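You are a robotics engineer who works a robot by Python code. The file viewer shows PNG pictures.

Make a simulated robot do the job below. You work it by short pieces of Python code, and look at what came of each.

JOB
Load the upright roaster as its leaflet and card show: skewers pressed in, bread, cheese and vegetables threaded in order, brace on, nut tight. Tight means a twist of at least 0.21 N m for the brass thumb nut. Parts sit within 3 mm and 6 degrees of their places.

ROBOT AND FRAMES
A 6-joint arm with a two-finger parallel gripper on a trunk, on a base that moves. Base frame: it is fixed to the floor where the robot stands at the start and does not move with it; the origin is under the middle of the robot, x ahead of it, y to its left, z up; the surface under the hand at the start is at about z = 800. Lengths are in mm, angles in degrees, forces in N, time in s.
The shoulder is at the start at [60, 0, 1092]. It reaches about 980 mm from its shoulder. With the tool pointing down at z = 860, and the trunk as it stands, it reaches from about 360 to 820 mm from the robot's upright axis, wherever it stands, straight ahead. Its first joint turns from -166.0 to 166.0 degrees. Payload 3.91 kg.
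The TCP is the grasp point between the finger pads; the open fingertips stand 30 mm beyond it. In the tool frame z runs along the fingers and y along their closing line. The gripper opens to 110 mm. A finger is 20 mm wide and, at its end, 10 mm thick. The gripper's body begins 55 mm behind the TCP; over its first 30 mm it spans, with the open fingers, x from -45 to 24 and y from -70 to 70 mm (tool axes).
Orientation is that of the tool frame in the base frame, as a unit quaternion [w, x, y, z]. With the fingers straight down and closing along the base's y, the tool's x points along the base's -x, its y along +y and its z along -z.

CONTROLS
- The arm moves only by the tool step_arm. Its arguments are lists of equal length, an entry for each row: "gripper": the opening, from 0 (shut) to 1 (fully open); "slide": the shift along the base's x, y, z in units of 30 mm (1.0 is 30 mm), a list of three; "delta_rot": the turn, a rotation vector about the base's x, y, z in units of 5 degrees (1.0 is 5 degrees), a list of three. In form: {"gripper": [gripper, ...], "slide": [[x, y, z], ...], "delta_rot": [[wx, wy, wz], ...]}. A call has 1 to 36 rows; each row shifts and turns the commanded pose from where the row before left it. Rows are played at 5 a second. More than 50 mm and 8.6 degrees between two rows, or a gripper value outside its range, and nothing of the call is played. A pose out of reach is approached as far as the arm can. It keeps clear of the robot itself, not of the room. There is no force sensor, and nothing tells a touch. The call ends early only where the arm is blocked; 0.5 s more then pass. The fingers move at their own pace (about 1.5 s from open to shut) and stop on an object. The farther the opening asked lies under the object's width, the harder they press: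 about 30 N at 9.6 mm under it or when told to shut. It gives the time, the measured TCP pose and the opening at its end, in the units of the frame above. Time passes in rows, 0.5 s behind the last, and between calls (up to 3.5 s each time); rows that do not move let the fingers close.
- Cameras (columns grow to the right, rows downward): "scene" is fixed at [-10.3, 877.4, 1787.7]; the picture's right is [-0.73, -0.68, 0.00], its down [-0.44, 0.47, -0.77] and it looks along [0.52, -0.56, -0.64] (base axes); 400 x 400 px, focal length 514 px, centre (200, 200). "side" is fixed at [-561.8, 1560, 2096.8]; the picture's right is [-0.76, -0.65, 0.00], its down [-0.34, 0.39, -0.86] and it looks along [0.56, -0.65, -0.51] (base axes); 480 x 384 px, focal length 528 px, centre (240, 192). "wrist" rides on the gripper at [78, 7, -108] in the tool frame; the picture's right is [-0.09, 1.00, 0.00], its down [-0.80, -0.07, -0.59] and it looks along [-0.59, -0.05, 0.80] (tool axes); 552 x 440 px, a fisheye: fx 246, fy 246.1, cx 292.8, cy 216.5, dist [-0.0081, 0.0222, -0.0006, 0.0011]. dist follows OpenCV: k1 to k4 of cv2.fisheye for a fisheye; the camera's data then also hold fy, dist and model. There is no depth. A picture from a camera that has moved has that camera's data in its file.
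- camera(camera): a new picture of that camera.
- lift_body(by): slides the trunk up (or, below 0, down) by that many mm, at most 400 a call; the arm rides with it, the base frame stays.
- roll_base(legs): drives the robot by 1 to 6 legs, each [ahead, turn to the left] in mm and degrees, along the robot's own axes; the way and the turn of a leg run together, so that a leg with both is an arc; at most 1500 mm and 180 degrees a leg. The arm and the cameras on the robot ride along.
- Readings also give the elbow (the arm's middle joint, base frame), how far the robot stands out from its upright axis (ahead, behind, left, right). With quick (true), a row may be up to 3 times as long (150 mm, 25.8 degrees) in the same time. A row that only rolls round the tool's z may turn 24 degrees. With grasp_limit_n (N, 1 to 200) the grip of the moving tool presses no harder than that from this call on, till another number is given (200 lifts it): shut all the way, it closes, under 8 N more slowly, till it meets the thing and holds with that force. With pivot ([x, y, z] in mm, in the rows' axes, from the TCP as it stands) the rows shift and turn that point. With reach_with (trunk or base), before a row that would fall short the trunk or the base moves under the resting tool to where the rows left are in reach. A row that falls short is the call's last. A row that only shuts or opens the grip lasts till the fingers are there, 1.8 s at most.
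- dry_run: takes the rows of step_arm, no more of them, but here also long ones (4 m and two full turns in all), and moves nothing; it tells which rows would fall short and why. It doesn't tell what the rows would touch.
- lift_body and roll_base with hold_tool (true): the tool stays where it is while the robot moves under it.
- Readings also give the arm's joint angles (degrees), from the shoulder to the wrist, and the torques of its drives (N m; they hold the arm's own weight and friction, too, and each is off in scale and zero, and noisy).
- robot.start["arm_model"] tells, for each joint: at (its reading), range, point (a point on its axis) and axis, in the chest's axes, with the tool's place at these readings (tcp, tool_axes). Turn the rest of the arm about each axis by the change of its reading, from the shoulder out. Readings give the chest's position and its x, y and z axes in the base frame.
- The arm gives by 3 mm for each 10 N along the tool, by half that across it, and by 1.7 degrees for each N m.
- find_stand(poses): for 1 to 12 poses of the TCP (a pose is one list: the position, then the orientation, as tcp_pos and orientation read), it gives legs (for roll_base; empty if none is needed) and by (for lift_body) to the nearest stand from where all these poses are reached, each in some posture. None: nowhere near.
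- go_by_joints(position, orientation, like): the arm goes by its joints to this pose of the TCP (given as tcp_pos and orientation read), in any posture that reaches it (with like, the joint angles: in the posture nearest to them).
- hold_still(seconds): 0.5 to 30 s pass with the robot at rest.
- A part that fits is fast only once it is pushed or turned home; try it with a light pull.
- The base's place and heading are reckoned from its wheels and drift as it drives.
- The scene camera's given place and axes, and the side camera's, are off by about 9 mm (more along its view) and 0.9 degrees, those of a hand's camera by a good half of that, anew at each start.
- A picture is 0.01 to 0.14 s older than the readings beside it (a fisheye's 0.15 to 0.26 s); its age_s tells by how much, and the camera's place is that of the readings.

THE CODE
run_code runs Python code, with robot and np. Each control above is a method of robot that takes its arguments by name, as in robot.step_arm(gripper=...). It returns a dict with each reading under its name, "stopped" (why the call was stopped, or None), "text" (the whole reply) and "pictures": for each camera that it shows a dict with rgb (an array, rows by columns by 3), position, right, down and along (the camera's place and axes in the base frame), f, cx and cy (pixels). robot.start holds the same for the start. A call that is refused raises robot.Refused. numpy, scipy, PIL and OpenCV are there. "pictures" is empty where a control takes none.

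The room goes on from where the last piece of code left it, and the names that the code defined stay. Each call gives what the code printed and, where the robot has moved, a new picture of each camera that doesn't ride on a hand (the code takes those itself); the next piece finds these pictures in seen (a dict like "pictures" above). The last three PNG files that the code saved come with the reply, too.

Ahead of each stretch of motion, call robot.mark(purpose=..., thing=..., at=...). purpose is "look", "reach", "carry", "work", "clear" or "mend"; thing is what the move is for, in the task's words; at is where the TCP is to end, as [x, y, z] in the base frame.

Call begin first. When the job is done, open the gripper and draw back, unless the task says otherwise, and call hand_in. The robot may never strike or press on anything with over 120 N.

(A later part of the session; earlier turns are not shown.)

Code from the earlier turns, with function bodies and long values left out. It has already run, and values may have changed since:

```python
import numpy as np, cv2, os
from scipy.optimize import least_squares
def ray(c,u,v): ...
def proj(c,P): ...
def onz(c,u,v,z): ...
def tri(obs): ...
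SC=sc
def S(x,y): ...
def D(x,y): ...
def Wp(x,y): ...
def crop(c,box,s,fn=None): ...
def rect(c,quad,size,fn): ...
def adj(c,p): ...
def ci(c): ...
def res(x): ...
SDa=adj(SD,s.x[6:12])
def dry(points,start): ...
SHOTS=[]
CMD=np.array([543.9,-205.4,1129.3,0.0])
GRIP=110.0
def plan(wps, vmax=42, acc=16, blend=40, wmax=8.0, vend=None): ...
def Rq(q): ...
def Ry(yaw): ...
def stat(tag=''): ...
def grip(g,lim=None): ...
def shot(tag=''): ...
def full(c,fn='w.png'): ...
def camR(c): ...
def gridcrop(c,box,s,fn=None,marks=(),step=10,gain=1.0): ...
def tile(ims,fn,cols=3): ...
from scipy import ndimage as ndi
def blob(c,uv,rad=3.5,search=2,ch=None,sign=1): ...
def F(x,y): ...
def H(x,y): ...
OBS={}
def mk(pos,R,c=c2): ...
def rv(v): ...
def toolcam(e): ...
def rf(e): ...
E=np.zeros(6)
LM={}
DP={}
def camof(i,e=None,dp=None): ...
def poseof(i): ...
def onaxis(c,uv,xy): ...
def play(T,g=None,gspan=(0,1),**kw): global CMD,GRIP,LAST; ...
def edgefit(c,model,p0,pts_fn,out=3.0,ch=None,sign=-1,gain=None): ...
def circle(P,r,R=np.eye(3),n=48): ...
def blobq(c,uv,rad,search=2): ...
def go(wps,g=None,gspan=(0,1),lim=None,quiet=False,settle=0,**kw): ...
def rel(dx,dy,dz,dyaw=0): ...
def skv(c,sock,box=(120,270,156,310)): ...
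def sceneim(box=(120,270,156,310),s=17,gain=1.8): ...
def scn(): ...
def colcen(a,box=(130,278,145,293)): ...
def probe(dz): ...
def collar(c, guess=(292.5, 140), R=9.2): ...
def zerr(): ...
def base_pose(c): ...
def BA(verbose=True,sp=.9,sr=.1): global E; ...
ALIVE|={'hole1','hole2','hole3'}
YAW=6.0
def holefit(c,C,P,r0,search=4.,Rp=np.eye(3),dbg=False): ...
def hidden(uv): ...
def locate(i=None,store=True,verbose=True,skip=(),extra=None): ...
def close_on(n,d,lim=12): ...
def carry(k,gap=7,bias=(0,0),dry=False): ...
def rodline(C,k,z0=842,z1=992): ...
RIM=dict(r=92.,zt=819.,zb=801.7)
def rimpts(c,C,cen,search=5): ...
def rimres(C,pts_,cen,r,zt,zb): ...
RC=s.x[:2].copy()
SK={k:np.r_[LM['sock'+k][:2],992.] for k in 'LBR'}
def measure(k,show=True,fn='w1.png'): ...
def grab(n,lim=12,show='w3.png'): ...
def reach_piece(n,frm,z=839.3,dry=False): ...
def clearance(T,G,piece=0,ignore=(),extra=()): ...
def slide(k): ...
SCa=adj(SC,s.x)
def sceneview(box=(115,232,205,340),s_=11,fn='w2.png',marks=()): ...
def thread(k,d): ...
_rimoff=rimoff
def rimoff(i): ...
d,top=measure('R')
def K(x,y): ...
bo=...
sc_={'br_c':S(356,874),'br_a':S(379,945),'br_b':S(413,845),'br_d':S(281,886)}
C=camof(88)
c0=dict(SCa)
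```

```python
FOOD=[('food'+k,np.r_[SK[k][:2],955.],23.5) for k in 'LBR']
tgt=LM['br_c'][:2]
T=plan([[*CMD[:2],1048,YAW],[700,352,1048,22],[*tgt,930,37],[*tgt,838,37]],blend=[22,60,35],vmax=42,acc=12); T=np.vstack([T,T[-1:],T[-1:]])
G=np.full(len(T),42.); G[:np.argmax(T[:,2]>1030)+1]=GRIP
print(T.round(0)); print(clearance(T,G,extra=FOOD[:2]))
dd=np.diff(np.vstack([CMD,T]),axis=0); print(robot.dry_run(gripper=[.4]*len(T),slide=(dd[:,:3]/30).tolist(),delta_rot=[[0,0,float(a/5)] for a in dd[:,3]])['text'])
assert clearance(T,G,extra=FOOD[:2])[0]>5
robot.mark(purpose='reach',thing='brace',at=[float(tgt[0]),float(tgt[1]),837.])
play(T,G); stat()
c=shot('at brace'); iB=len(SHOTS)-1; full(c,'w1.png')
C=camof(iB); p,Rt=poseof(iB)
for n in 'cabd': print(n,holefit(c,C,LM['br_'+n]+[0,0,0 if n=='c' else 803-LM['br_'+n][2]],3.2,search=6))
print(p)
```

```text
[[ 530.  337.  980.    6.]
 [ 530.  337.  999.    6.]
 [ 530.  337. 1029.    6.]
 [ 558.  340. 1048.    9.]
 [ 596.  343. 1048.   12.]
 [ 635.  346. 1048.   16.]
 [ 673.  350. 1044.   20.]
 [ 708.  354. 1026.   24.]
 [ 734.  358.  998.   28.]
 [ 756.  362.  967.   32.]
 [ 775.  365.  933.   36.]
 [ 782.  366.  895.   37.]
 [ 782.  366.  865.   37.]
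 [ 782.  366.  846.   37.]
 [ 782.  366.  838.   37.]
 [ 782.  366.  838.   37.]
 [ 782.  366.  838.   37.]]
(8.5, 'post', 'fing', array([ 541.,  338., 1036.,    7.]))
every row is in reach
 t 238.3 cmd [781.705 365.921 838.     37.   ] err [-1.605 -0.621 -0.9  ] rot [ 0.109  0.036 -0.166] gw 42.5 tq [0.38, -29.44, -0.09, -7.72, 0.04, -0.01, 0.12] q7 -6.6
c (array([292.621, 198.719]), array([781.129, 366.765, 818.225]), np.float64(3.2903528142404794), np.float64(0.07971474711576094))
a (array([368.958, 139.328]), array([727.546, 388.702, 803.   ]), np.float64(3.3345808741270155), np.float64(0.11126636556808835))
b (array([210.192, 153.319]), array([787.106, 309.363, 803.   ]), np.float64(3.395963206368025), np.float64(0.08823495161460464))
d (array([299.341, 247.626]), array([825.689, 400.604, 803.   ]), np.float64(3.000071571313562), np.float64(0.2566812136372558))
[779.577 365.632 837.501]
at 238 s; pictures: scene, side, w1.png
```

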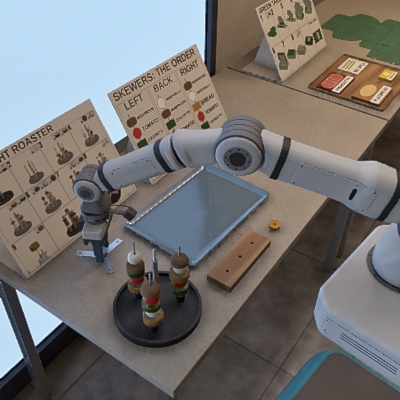

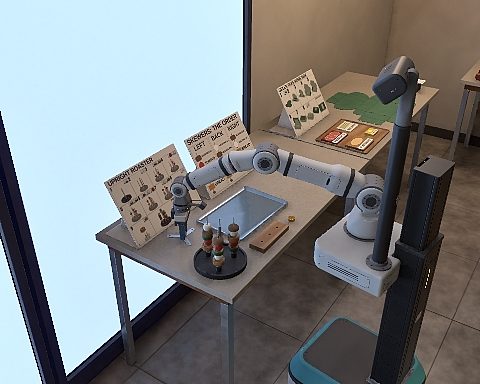

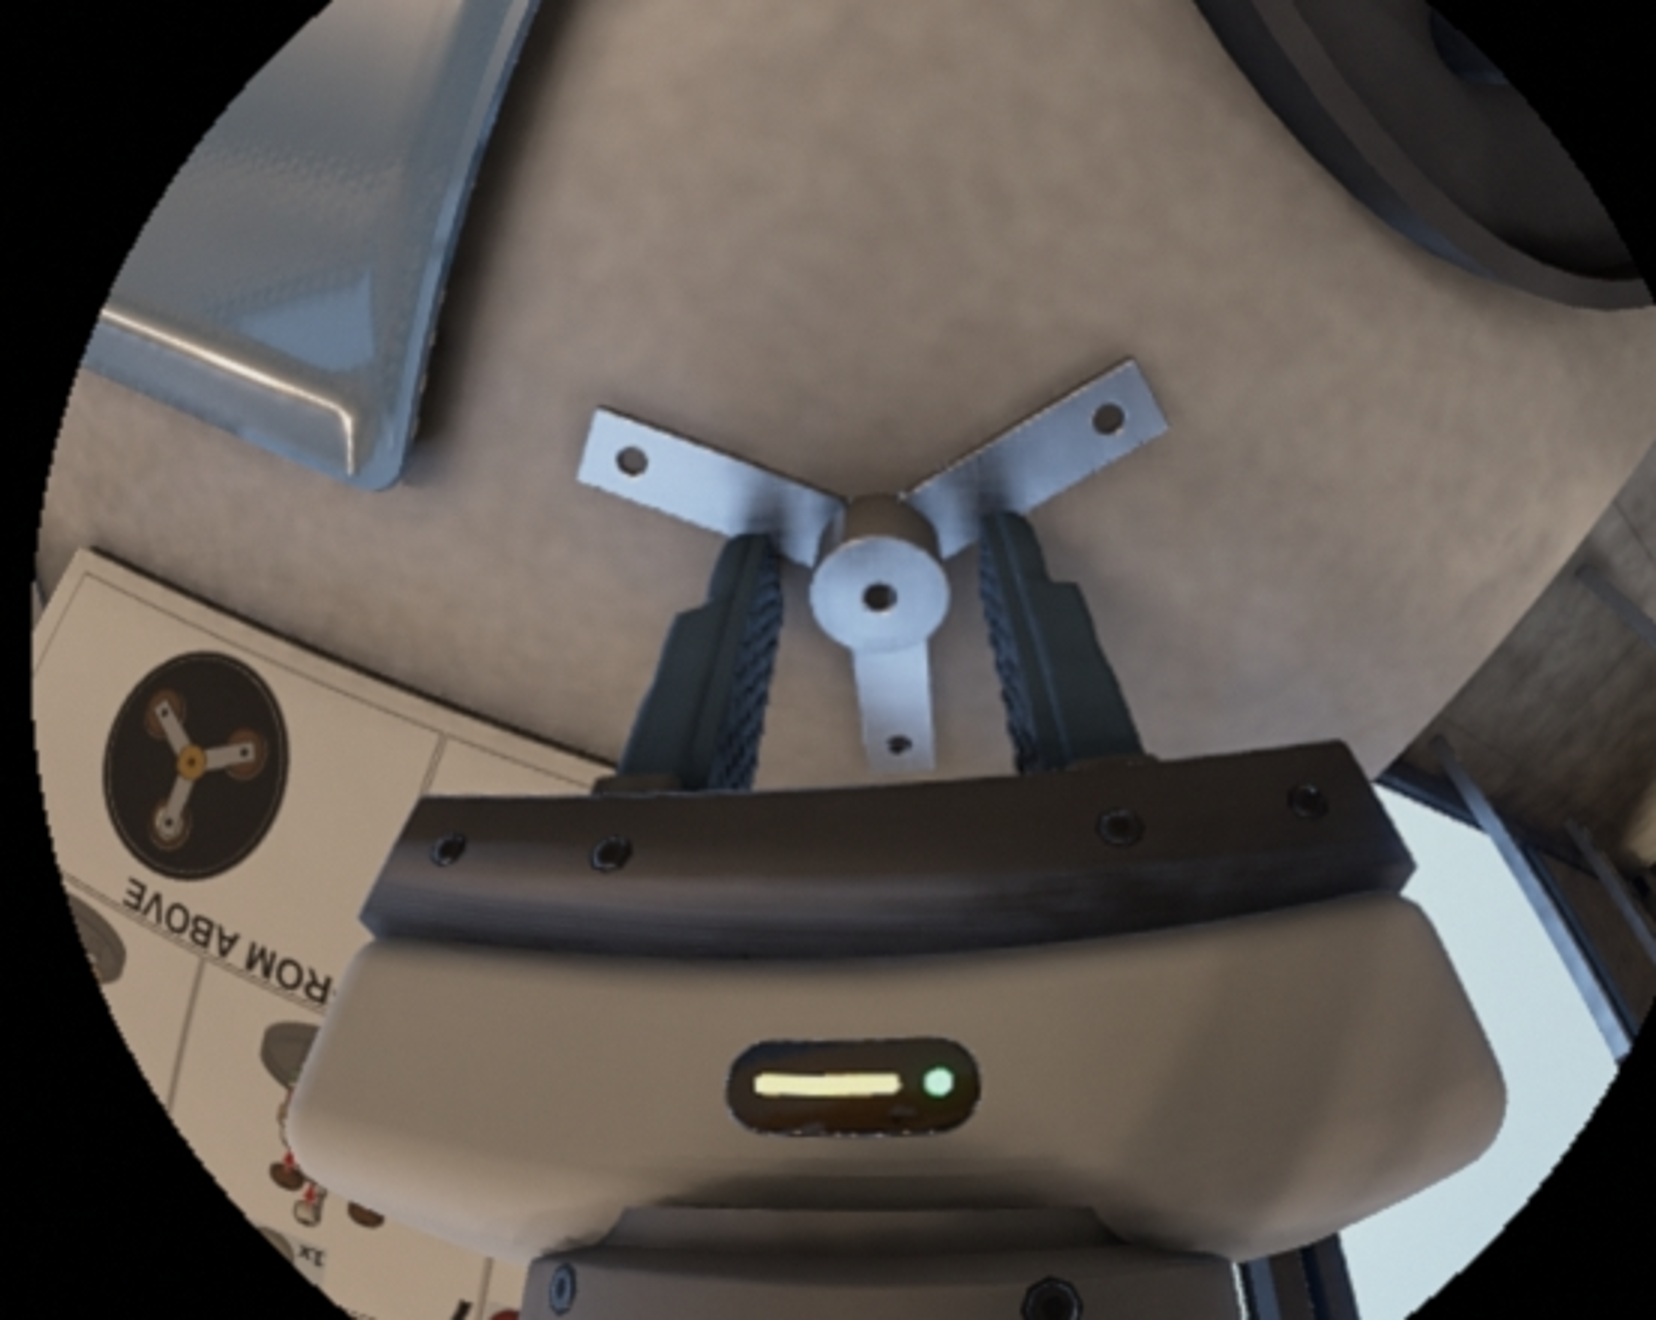

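```python
def bracefit(c,guess=None,hh=None,show=None,tilt=False):
    TC=toolcam(E); g=np.array([-1.9,0,36.3,0,16.3]) if guess is None else np.array(guess)
    def model(v):
        a=np.radians(v[3]+np.array([60,-60,180])); P=np.stack([v[0]+58*np.cos(a),v[1]+58*np.sin(a),np.full(3,v[2])],1)
        return np.vstack([P,[v[0],v[1],v[2]-v[4]]])
    M=model(g); hs=[holefit(c,TC,P,3.3,search=4.5) for P in M]; ok=[j for j,h in enumerate(hs) if h is not None]
    w=np.array([1,1,.25,1])[ok][:,None]; U=np.array([hs[j][0] for j in ok])
    s=least_squares(lambda v:np.r_[((proj(TC,model(v)[ok])-U)*w/.15).ravel(),(v[4]-(hh or g[4]))/(.05 if hh else 3)],g)
    print('  brace',s.x.round(2),'ok',ok,'res',(proj(TC,model(s.x)[ok])-U).round(2).ravel(),'r',[round(hs[j][2],2) for j in ok])
    if show: gridcrop(c,(185,110,400,265),7,show,gain=1.1,marks=[proj(TC,circle(P,3.3)) for P in model(s.x)]+[proj(TC,circle(model(s.x)[3],14))])
    return s.x
bf=bracefit(c)
T=np.vstack([rel(0,0,-2.5)]*5); play(T,[0]*5,grasp_limit_n=20); stat()
c=shot('brace held'); bf=bracefit(c,bf-[0,0,2.5,0,0],show='w1.png')
```

```text
brace [-1.82 -0.05 36.24 -0.11 17.07] ok [0, 1, 2, 3] res [-0.   -0.02  0.02  0.   -0.16  0.37 -0.01 -0.  ] r [np.float64(3.37), np.float64(3.44), np.float64(3.04), np.float64(3.31)]
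 t 239.6 cmd [781.705 365.921 835.5    37.   ] err [-0.905 -0.621 -1.6  ] rot [ 0.109  0.036 -0.166] gw 26.7 tq [0.84, -29.54, -0.21, -8.65, 0.0, 0.13, 0.05] q7 -6.6
  brace [-1.31 -0.26 32.83 -0.22 17.03] ok [0, 1, 2, 3] res [-0.02 -0.01  0.   -0.01 -0.16  0.45  0.03  0.  ] r [np.float64(3.46), np.float64(3.43), np.float64(3.02), np.float64(3.29)]
at 240 s; pictures: scene, side, w1.png
```

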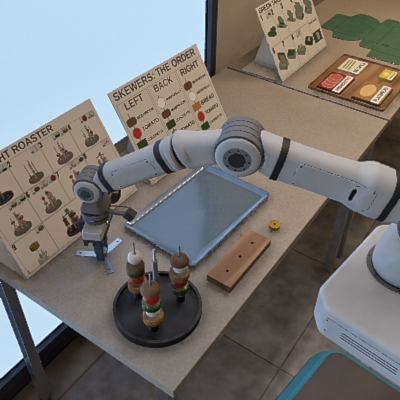

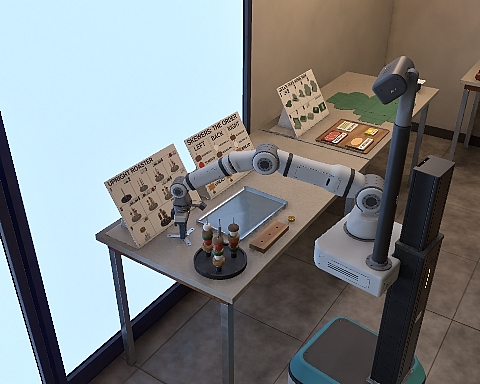

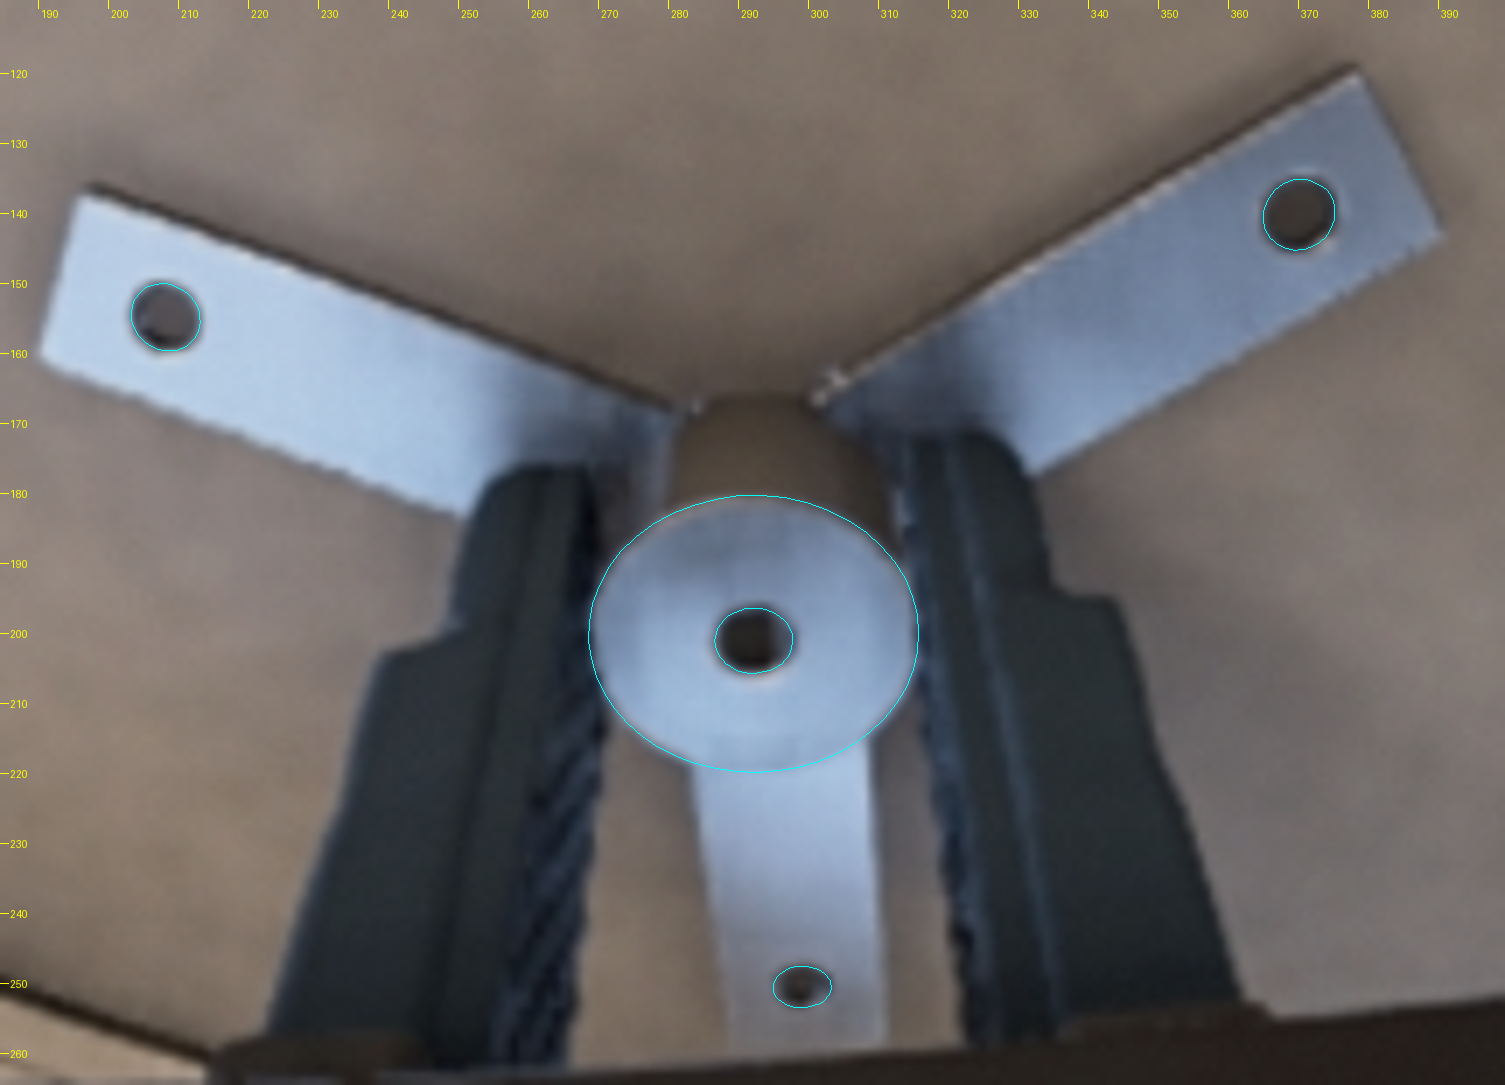

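```python
POST=LM['posttop'].copy(); BRB=np.array([bf[0],bf[1],bf[2]+3])
tgt=POST-Ry(7)@BRB+[0,0,7]
T=plan([[*CMD[:2],930,37],[728,372,1058,24],[*tgt[:2],1056,7],[*tgt,7]],blend=[50,45,10],vmax=38,acc=10); T=np.vstack([T,T[-1:],T[-1:]])
print(T.round(0)); cl=clearance(T,27,piece=140,extra=FOOD); print(cl); assert cl[0]>5
robot.mark(purpose='carry',thing='brace',at=[float(tgt[0]),float(tgt[1]),1006.])
play(T); stat()
c=shot('brace over post'); i=len(SHOTS)-1; p,Rt=locate(); C=camof(i); print(_rimoff(i))
bf2=bracefit(c,bf,hh=17.03)
print('d',POST-(p+Rt@np.array([bf2[0],bf2[1],bf2[2]+3])))
gridcrop(c,(185,70,400,265),7,'w1.png',gain=1.2,marks=[rodline(C,q_,955) for q_ in 'LBR']+[proj(C,circle(LM['postsh'],6.1)),proj(C,circle(LM['posttop'],3)),proj(C,circle([*POST[:2],807],6.1))])
```

```text
[[ 782.  366.  842.   37.]
 [ 782.  366.  858.   37.]
 [ 782.  366.  882.   37.]
 [ 779.  366.  916.   36.]
 [ 772.  367.  951.   35.]
 [ 759.  368.  983.   32.]
 [ 746.  370. 1016.   28.]
 [ 726.  372. 1044.   25.]
 [ 694.  375. 1057.   21.]
 [ 659.  379. 1057.   17.]
 [ 625.  383. 1057.   14.]
 [ 591.  386. 1056.   11.]
 [ 566.  389. 1056.    8.]
 [ 552.  390. 1052.    7.]
 [ 550.  390. 1046.    7.]
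 [ 550.  390. 1046.    7.]
 [ 550.  390. 1046.    7.]]
(7.8, 'post', 'piece', array([ 550.,  390., 1046.,    7.]))
 t 243.1 cmd [ 550.391  390.094 1045.753    7.   ] err [-1.491 -1.594  0.447] rot [ 0.107  0.121 -0.233] gw 26.7 tq [0.84, -21.38, 0.3, -8.26, 0.1, -0.02, 0.07] q7 37.7
loc 92 brace over post n 4 rms 0.18 dp [ 1.79  0.82  0.41 -0.02 -0.04  0.11] pose [ 550.94  389.57 1046.34] -cmd [ 0.55 -0.52  0.58] rot [ 0.05  0.14 -0.11]
(array([ 0.866, -0.307]), 45)
  brace [-1.38 -0.09 32.76 -0.15 17.02] ok [0, 1, 2, 3] res [-0.02 -0.04  0.04 -0.03 -0.11  0.37 -0.01  0.06] r [np.float64(3.51), np.float64(3.66), np.float64(3.25), np.float64(3.35)]
d [-0.505  0.314 -7.648]
at 243 s; pictures: scene, side, w1.png
```

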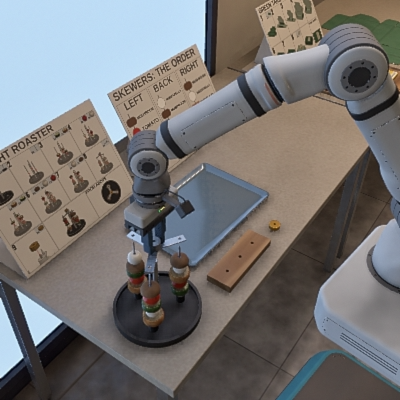

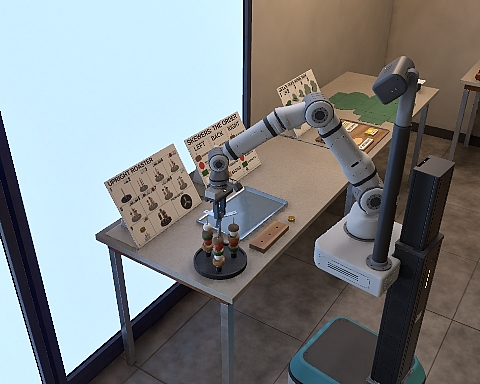

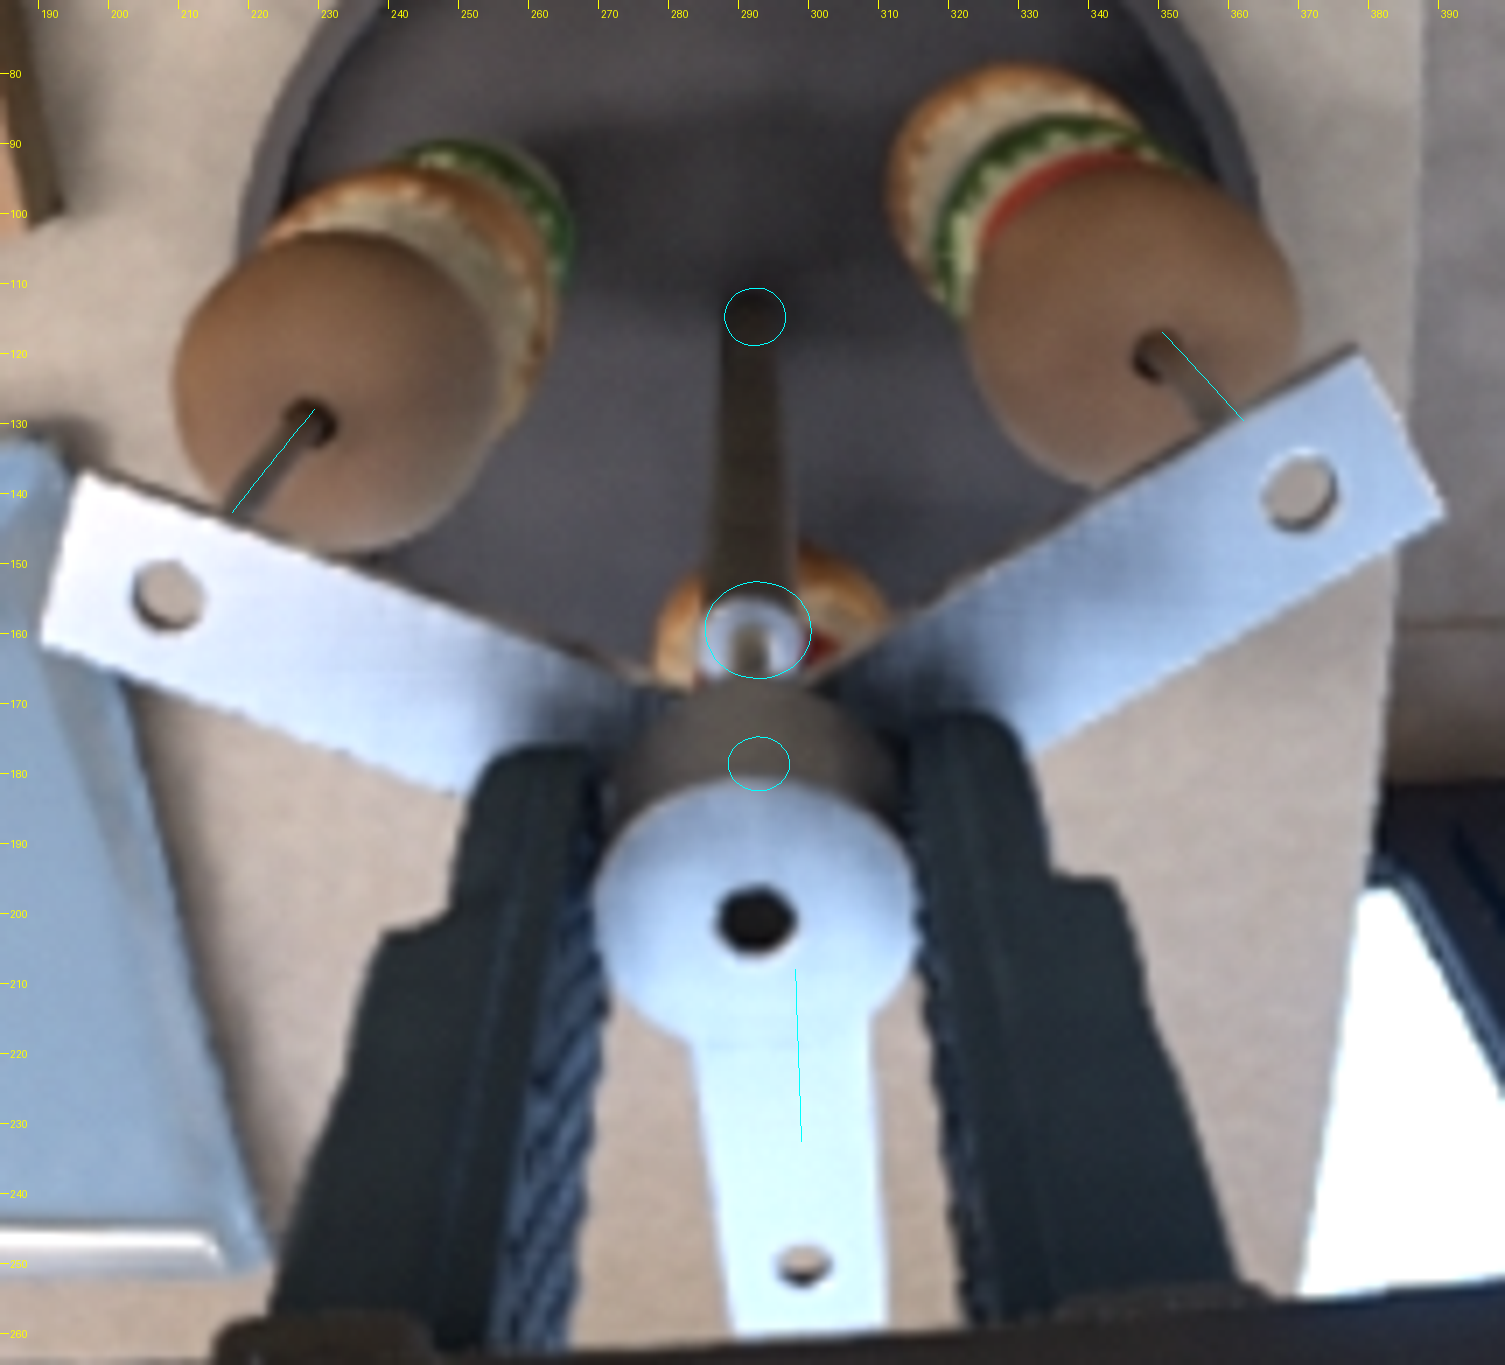

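```python
iS=len(SHOTS)-1; c=SHOTS[iS]; C=camof(iS)
print([(k[1],(proj(C,LM[k[1]])-OBS[k]).round(2)) for k in OBS if k[0]==iS],c['position'],c['tcp'])
a=gridcrop(c,(90,30,400,180),5,gain=1.4,marks=[proj(C,circle([*RC,RIM['zt']],RIM['r'],n=120))]+[proj(C,LM[n]) for n in ALIVE])
a.save('w1.png')
tile([gridcrop(c,(277,145,307,175),20,gain=1.1),gridcrop(c,(210,120,240,150),20,gain=1.6),gridcrop(c,(340,110,370,140),20,gain=1.6)],'w2.png')
sceneview(marks=[proj(SCa,circle([*RC,RIM['zt']],RIM['r'],n=120)),proj(SCa,LM['posttop'])]+[proj(SCa,SK[k]) for k in 'LBR'],box=(108,225,208,350),s_=10,fn='w3.png')
```

```text
[('hole3', array([ 0.09, -0.16])), ('hole2', array([ 0.06, -0.03])), ('nut', array([-0.06,  0.27])), ('hole1', array([-0.01,  0.12]))] [ 472.1  386.6 1153.5] [ 548.9  388.5 1046.2]
at 243 s; pictures: w1.png, w2.png, w3.png
```

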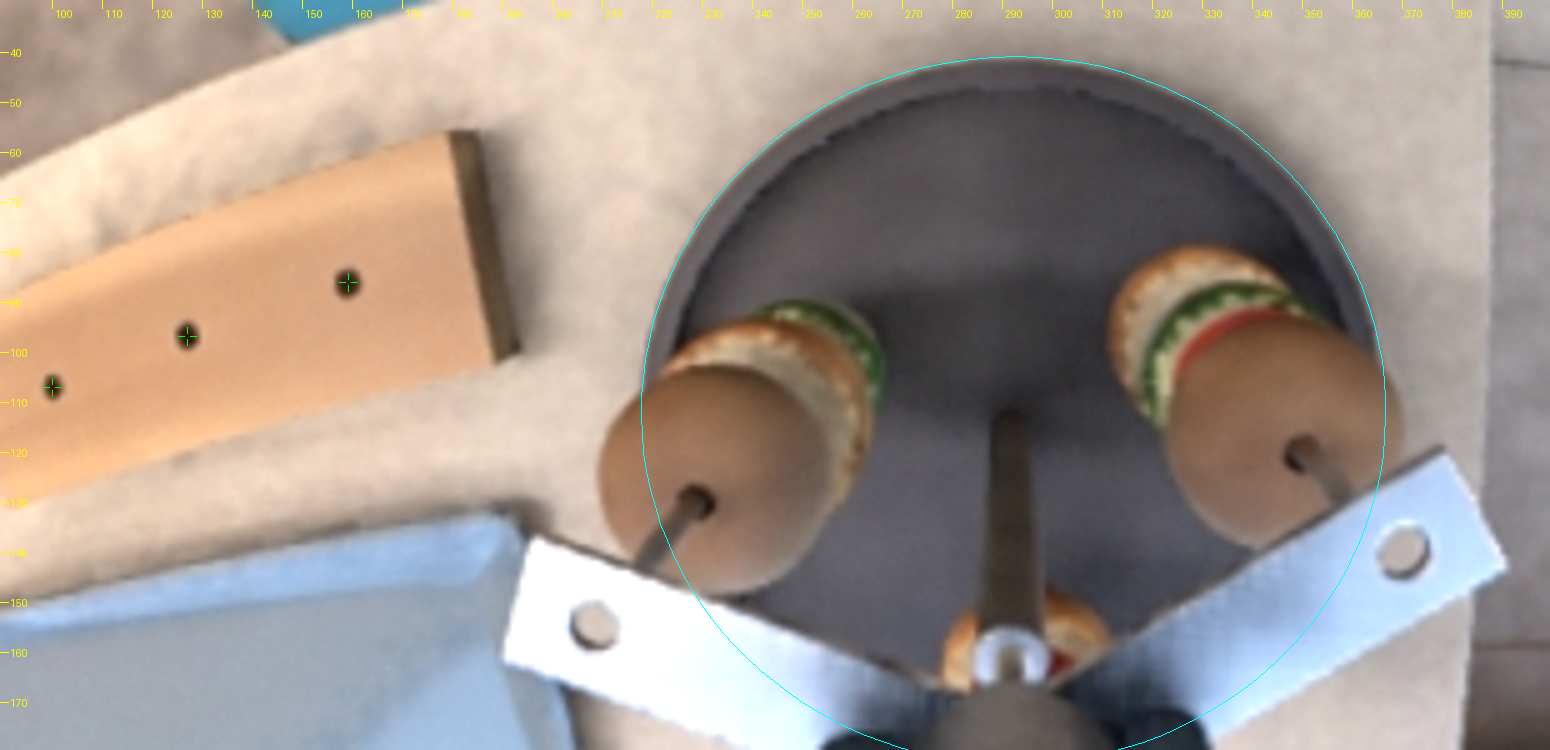

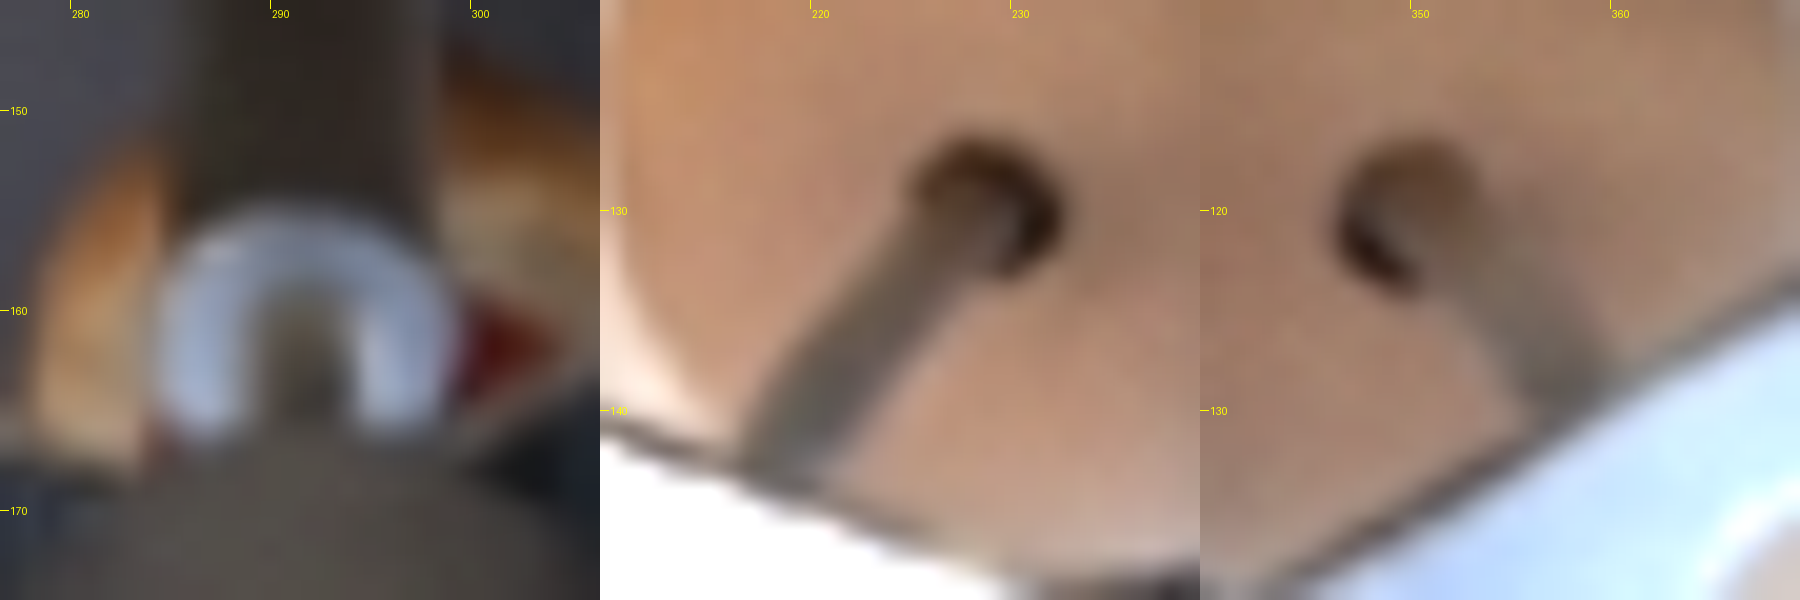

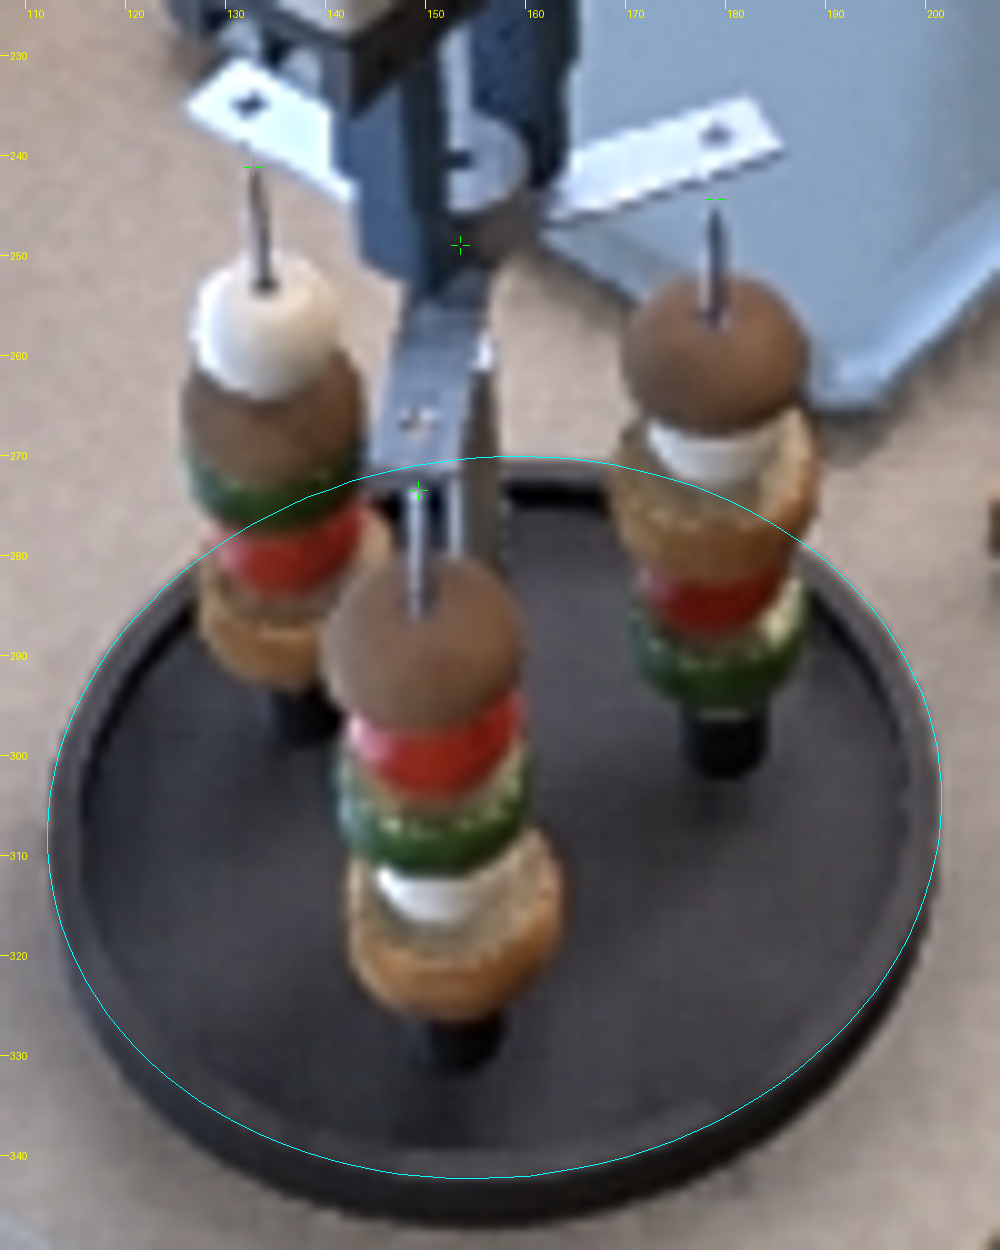

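```python
def locate2(i,pts2=(),lines=(),rim=True,verbose=True):
    c=SHOTS[i]; ns=[k[1] for k in OBS if k[0]==i and k[1] in ALIVE]; X=np.array([LM[n] for n in ns]).reshape(-1,3); U=np.array([OBS[(i,n)] for n in ns]).reshape(-1,2)
    RP_=rimpts(c,camof(i),RC,5) if rim else []
    def f(d):
        C=camof(i,dp=d); r=[d[:3]/1.0,d[3:]/.08]
        if len(ns): r.append(((proj(C,X)-U)/.35).ravel())
        for P,uv in pts2: r.append((proj(C,P)-uv)/.25)
        for xy,uv in lines:
            dd=ray(C,*uv)[:2]; o=np.array(xy[:2])-C['position'][:2]; r.append([(dd[0]*o[1]-dd[1]*o[0])/np.linalg.norm(dd)/.25])
        if RP_: r.append(rimres(C,RP_,RC,RIM['r'],RIM['zt'],RIM['zb'])/1.0)
        return np.concatenate(r)
    s=least_squares(f,DP.get(i,np.zeros(6)),loss='cauchy',f_scale=2.0); DP[i]=s.x; p,Rt=poseof(i)
    n0=6+2*len(ns)
    if verbose: print('loc2 dp',s.x.round(2),'pose-cmd',(p-c['cmd'][:3]).round(2),'lm',s.fun[6:n0].round(1),'near',s.fun[n0:n0+2*len(pts2)+len(lines)].round(1),'rim',len(RP_),np.median(np.abs(s.fun[-len(RP_):])).round(2))
    return p,Rt
p,Rt=locate2(iS,pts2=[(LM['postsh'],(291.75,161.8))],lines=[(SK['R'],(223.4,135.6)),(SK['R'],(220.3,140)),(SK['L'],(354.3,124.8)),(SK['L'],(356.6,127.8)),(POST,(291.6,140))])
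def brace_d(p,Rt,b):
    cen=p+Rt@np.array([b[0],b[1],b[2]+3]); v=Rt@np.array([np.cos(np.radians(b[3]+180)),np.sin(np.radians(b[3]+180)),0])
    return POST-cen, 7.05-np.degrees(np.arctan2(v[1],v[0]))
print(brace_d(p,Rt,bf2)); C=camof(iS)
gridcrop(c,(185,70,400,265),7,'w1.png',gain=1.2,marks=[rodline(C,q_,955) for q_ in 'LBR']+[proj(C,circle(LM['postsh'],6.1)),proj(C,circle(LM['posttop'],3)),proj(C,circle([*POST[:2],807],6.1))])
```

```text
loc2 dp [-0.24  1.94  0.2  -0.17 -0.31  0.29] pose-cmd [-1.48  0.6   0.38] lm [-0.3  0.4 -0.2  0.3  0.   0.1 -0.1  0.3] near [-0.7 -0.9  1.1  0.2  0.4  0.9  0.6] rim 45 0.22
(array([ 1.356, -0.724, -7.446]), np.float64(-0.17088582483422954))
at 243 s; pictures: w1.png
```

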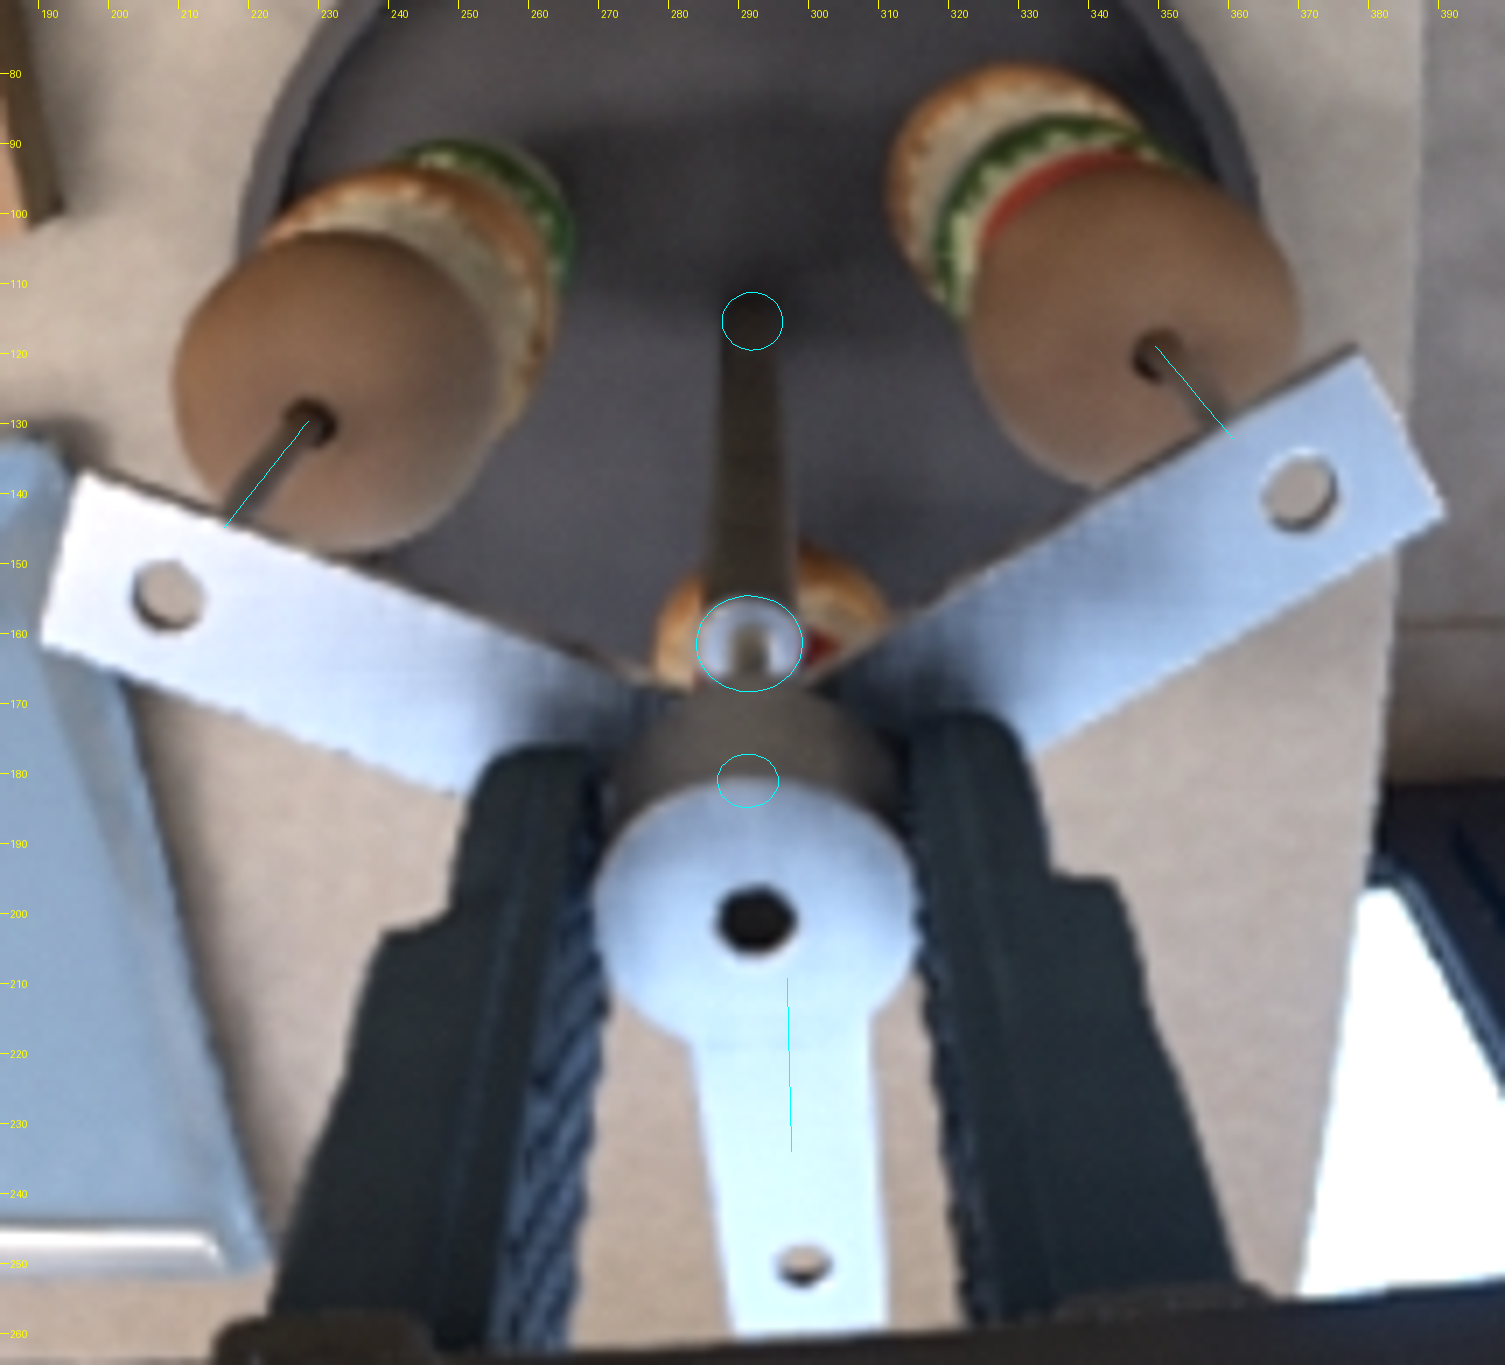

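```python
robot.mark(purpose='work',thing='brace',at=[552,389.5,1006])
go([rel(1.45,-.7,-3.2,-.1)],vmax=4,acc=2.5,settle=2)
c=shot('brace near post'); iS=len(SHOTS)-1; locate()
def discfit(c,C,P,r0,angs,out=1.6,bright=True):
    g=c['rgb'].astype(float)[...,2]; pts_=[]
    for an in np.radians(angs):
        n=np.array([np.cos(an),np.sin(an),0]); r=np.arange(r0-out-1,r0+out+1,.1); uv=proj(C,P+r[:,None]*n)
        pr=ndi.map_coordinates(g,[uv[:,1],uv[:,0]],order=3); gr=np.gradient(pr); k=gr.argmin() if bright else gr.argmax(); pts_.append((P+r[k]*n)[:2])
    pts_=np.array(pts_); s=least_squares(lambda v:np.r_[np.linalg.norm(pts_-v[:2],axis=1)-v[2],(v[2]-r0)*2],[*P[:2],r0],loss='soft_l1',f_scale=.15)
    return proj(C,np.r_[s.x[:2],P[2]]),s.x[2],np.sqrt(np.mean(s.fun**2))
def rodcen(c,C,xy,z,r0,half=4):
    g=c['rgb'].astype(float); v=np.array(xy[:2])-C['position'][:2]; t=np.r_[-v[1],v[0],0]/np.linalg.norm(v); P=np.r_[xy[:2],z]; r=np.arange(-r0-half,r0+half,.1); acc=0
    for dz in (-2,-1,0,1,2):
        uv=proj(C,P+[0,0,dz]+r[:,None]*t); acc=acc+np.stack([ndi.map_coordinates(g[...,k],[uv[:,1],uv[:,0]],order=3) for k in range(3)],1)
    gr=np.linalg.norm(np.gradient(acc,axis=0),axis=1); w=int(round(2*r0/.1)); sc=gr[:-w]*gr[w:]; k=sc.argmax()
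    return proj(C,P+(r[k]+r0)*t)
ANG=np.arange(187-95,187+96,10)
print('prev',discfit(SHOTS[iS-1],camof(iS-1),LM['postsh'],6.,ANG),[rodcen(SHOTS[iS-1],camof(iS-1),SK[k],970,2.) for k in 'LR'])
def nearfit(i,rods=(968,973),sh=True):
    c=SHOTS[i]
    for it in range(2):
        C=camof(i); pt=[]
        if sh: u,r_,e=discfit(c,C,LM['postsh'],6.,ANG); pt=[(LM['postsh'],u)]
        ls=[(SK[k],rodcen(c,C,SK[k],z,2.)) for k in 'LR' for z in rods]+[(POST,rodcen(c,C,POST,z,6.)) for z in (900,925)]
        p,Rt=locate2(i,pts2=pt,lines=ls,verbose=it==1)
    return p,Rt
p,Rt=nearfit(iS); bf2=bracefit(c,bf,hh=17.03); print(brace_d(p,Rt,bf2)); C=camof(iS)
gridcrop(c,(185,70,400,265),7,'w1.png',gain=1.2,marks=[rodline(C,q_,955) for q_ in 'LBR']+[proj(C,circle(LM['postsh'],6.1)),proj(C,circle(LM['posttop'],3)),proj(C,circle([*POST[:2],807],6.1))])
```

```text
n=5 t 244.2 cmd [ 551.841  389.394 1042.553    6.9  ] err [-1.741 -0.594 -0.653] rot [ 0.114  0.007 -0.133] gw 26.7 tq [0.66, -21.28, -0.04, -8.05, 0.02, 0.13, 0.06] q7 37.4
loc 93 brace near post n 4 rms 0.10 dp [ 0.91  0.3   0.33 -0.02 -0.02  0.06] pose [ 551.76  389.   1042.62] -cmd [-0.08 -0.4   0.07] rot [ 0.11  0.03 -0.02]
prev (array([291.663, 161.763]), np.float64(5.971550246412536), np.float64(0.18811613663334287)) [array([353.646, 123.824]), array([223.98 , 135.029])]
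loc2 dp [ 0.83  0.76  0.17 -0.06  0.04  0.1 ] pose-cmd [-0.16  0.07 -0.09] lm [-0.3  0.2 -0.2  0.1 -0.1  0.4 -0.3  0.5] near [ 0.2 -1.  -0.5 -0.5  0.9  0.5  3.3 -2.7] rim 40 0.17
  brace [-1.41 -0.11 32.88 -0.2  17.03] ok [0, 1, 2, 3] res [ 0.02 -0.02  0.04  0.    0.03  0.31 -0.05  0.  ] r [np.float64(3.6), np.float64(3.68), np.float64(3.27), np.float64(3.37)]
(array([-1.321,  0.435, -3.649]), np.float64(-0.07320976604011609))
at 244 s; pictures: scene, side, w1.png
```

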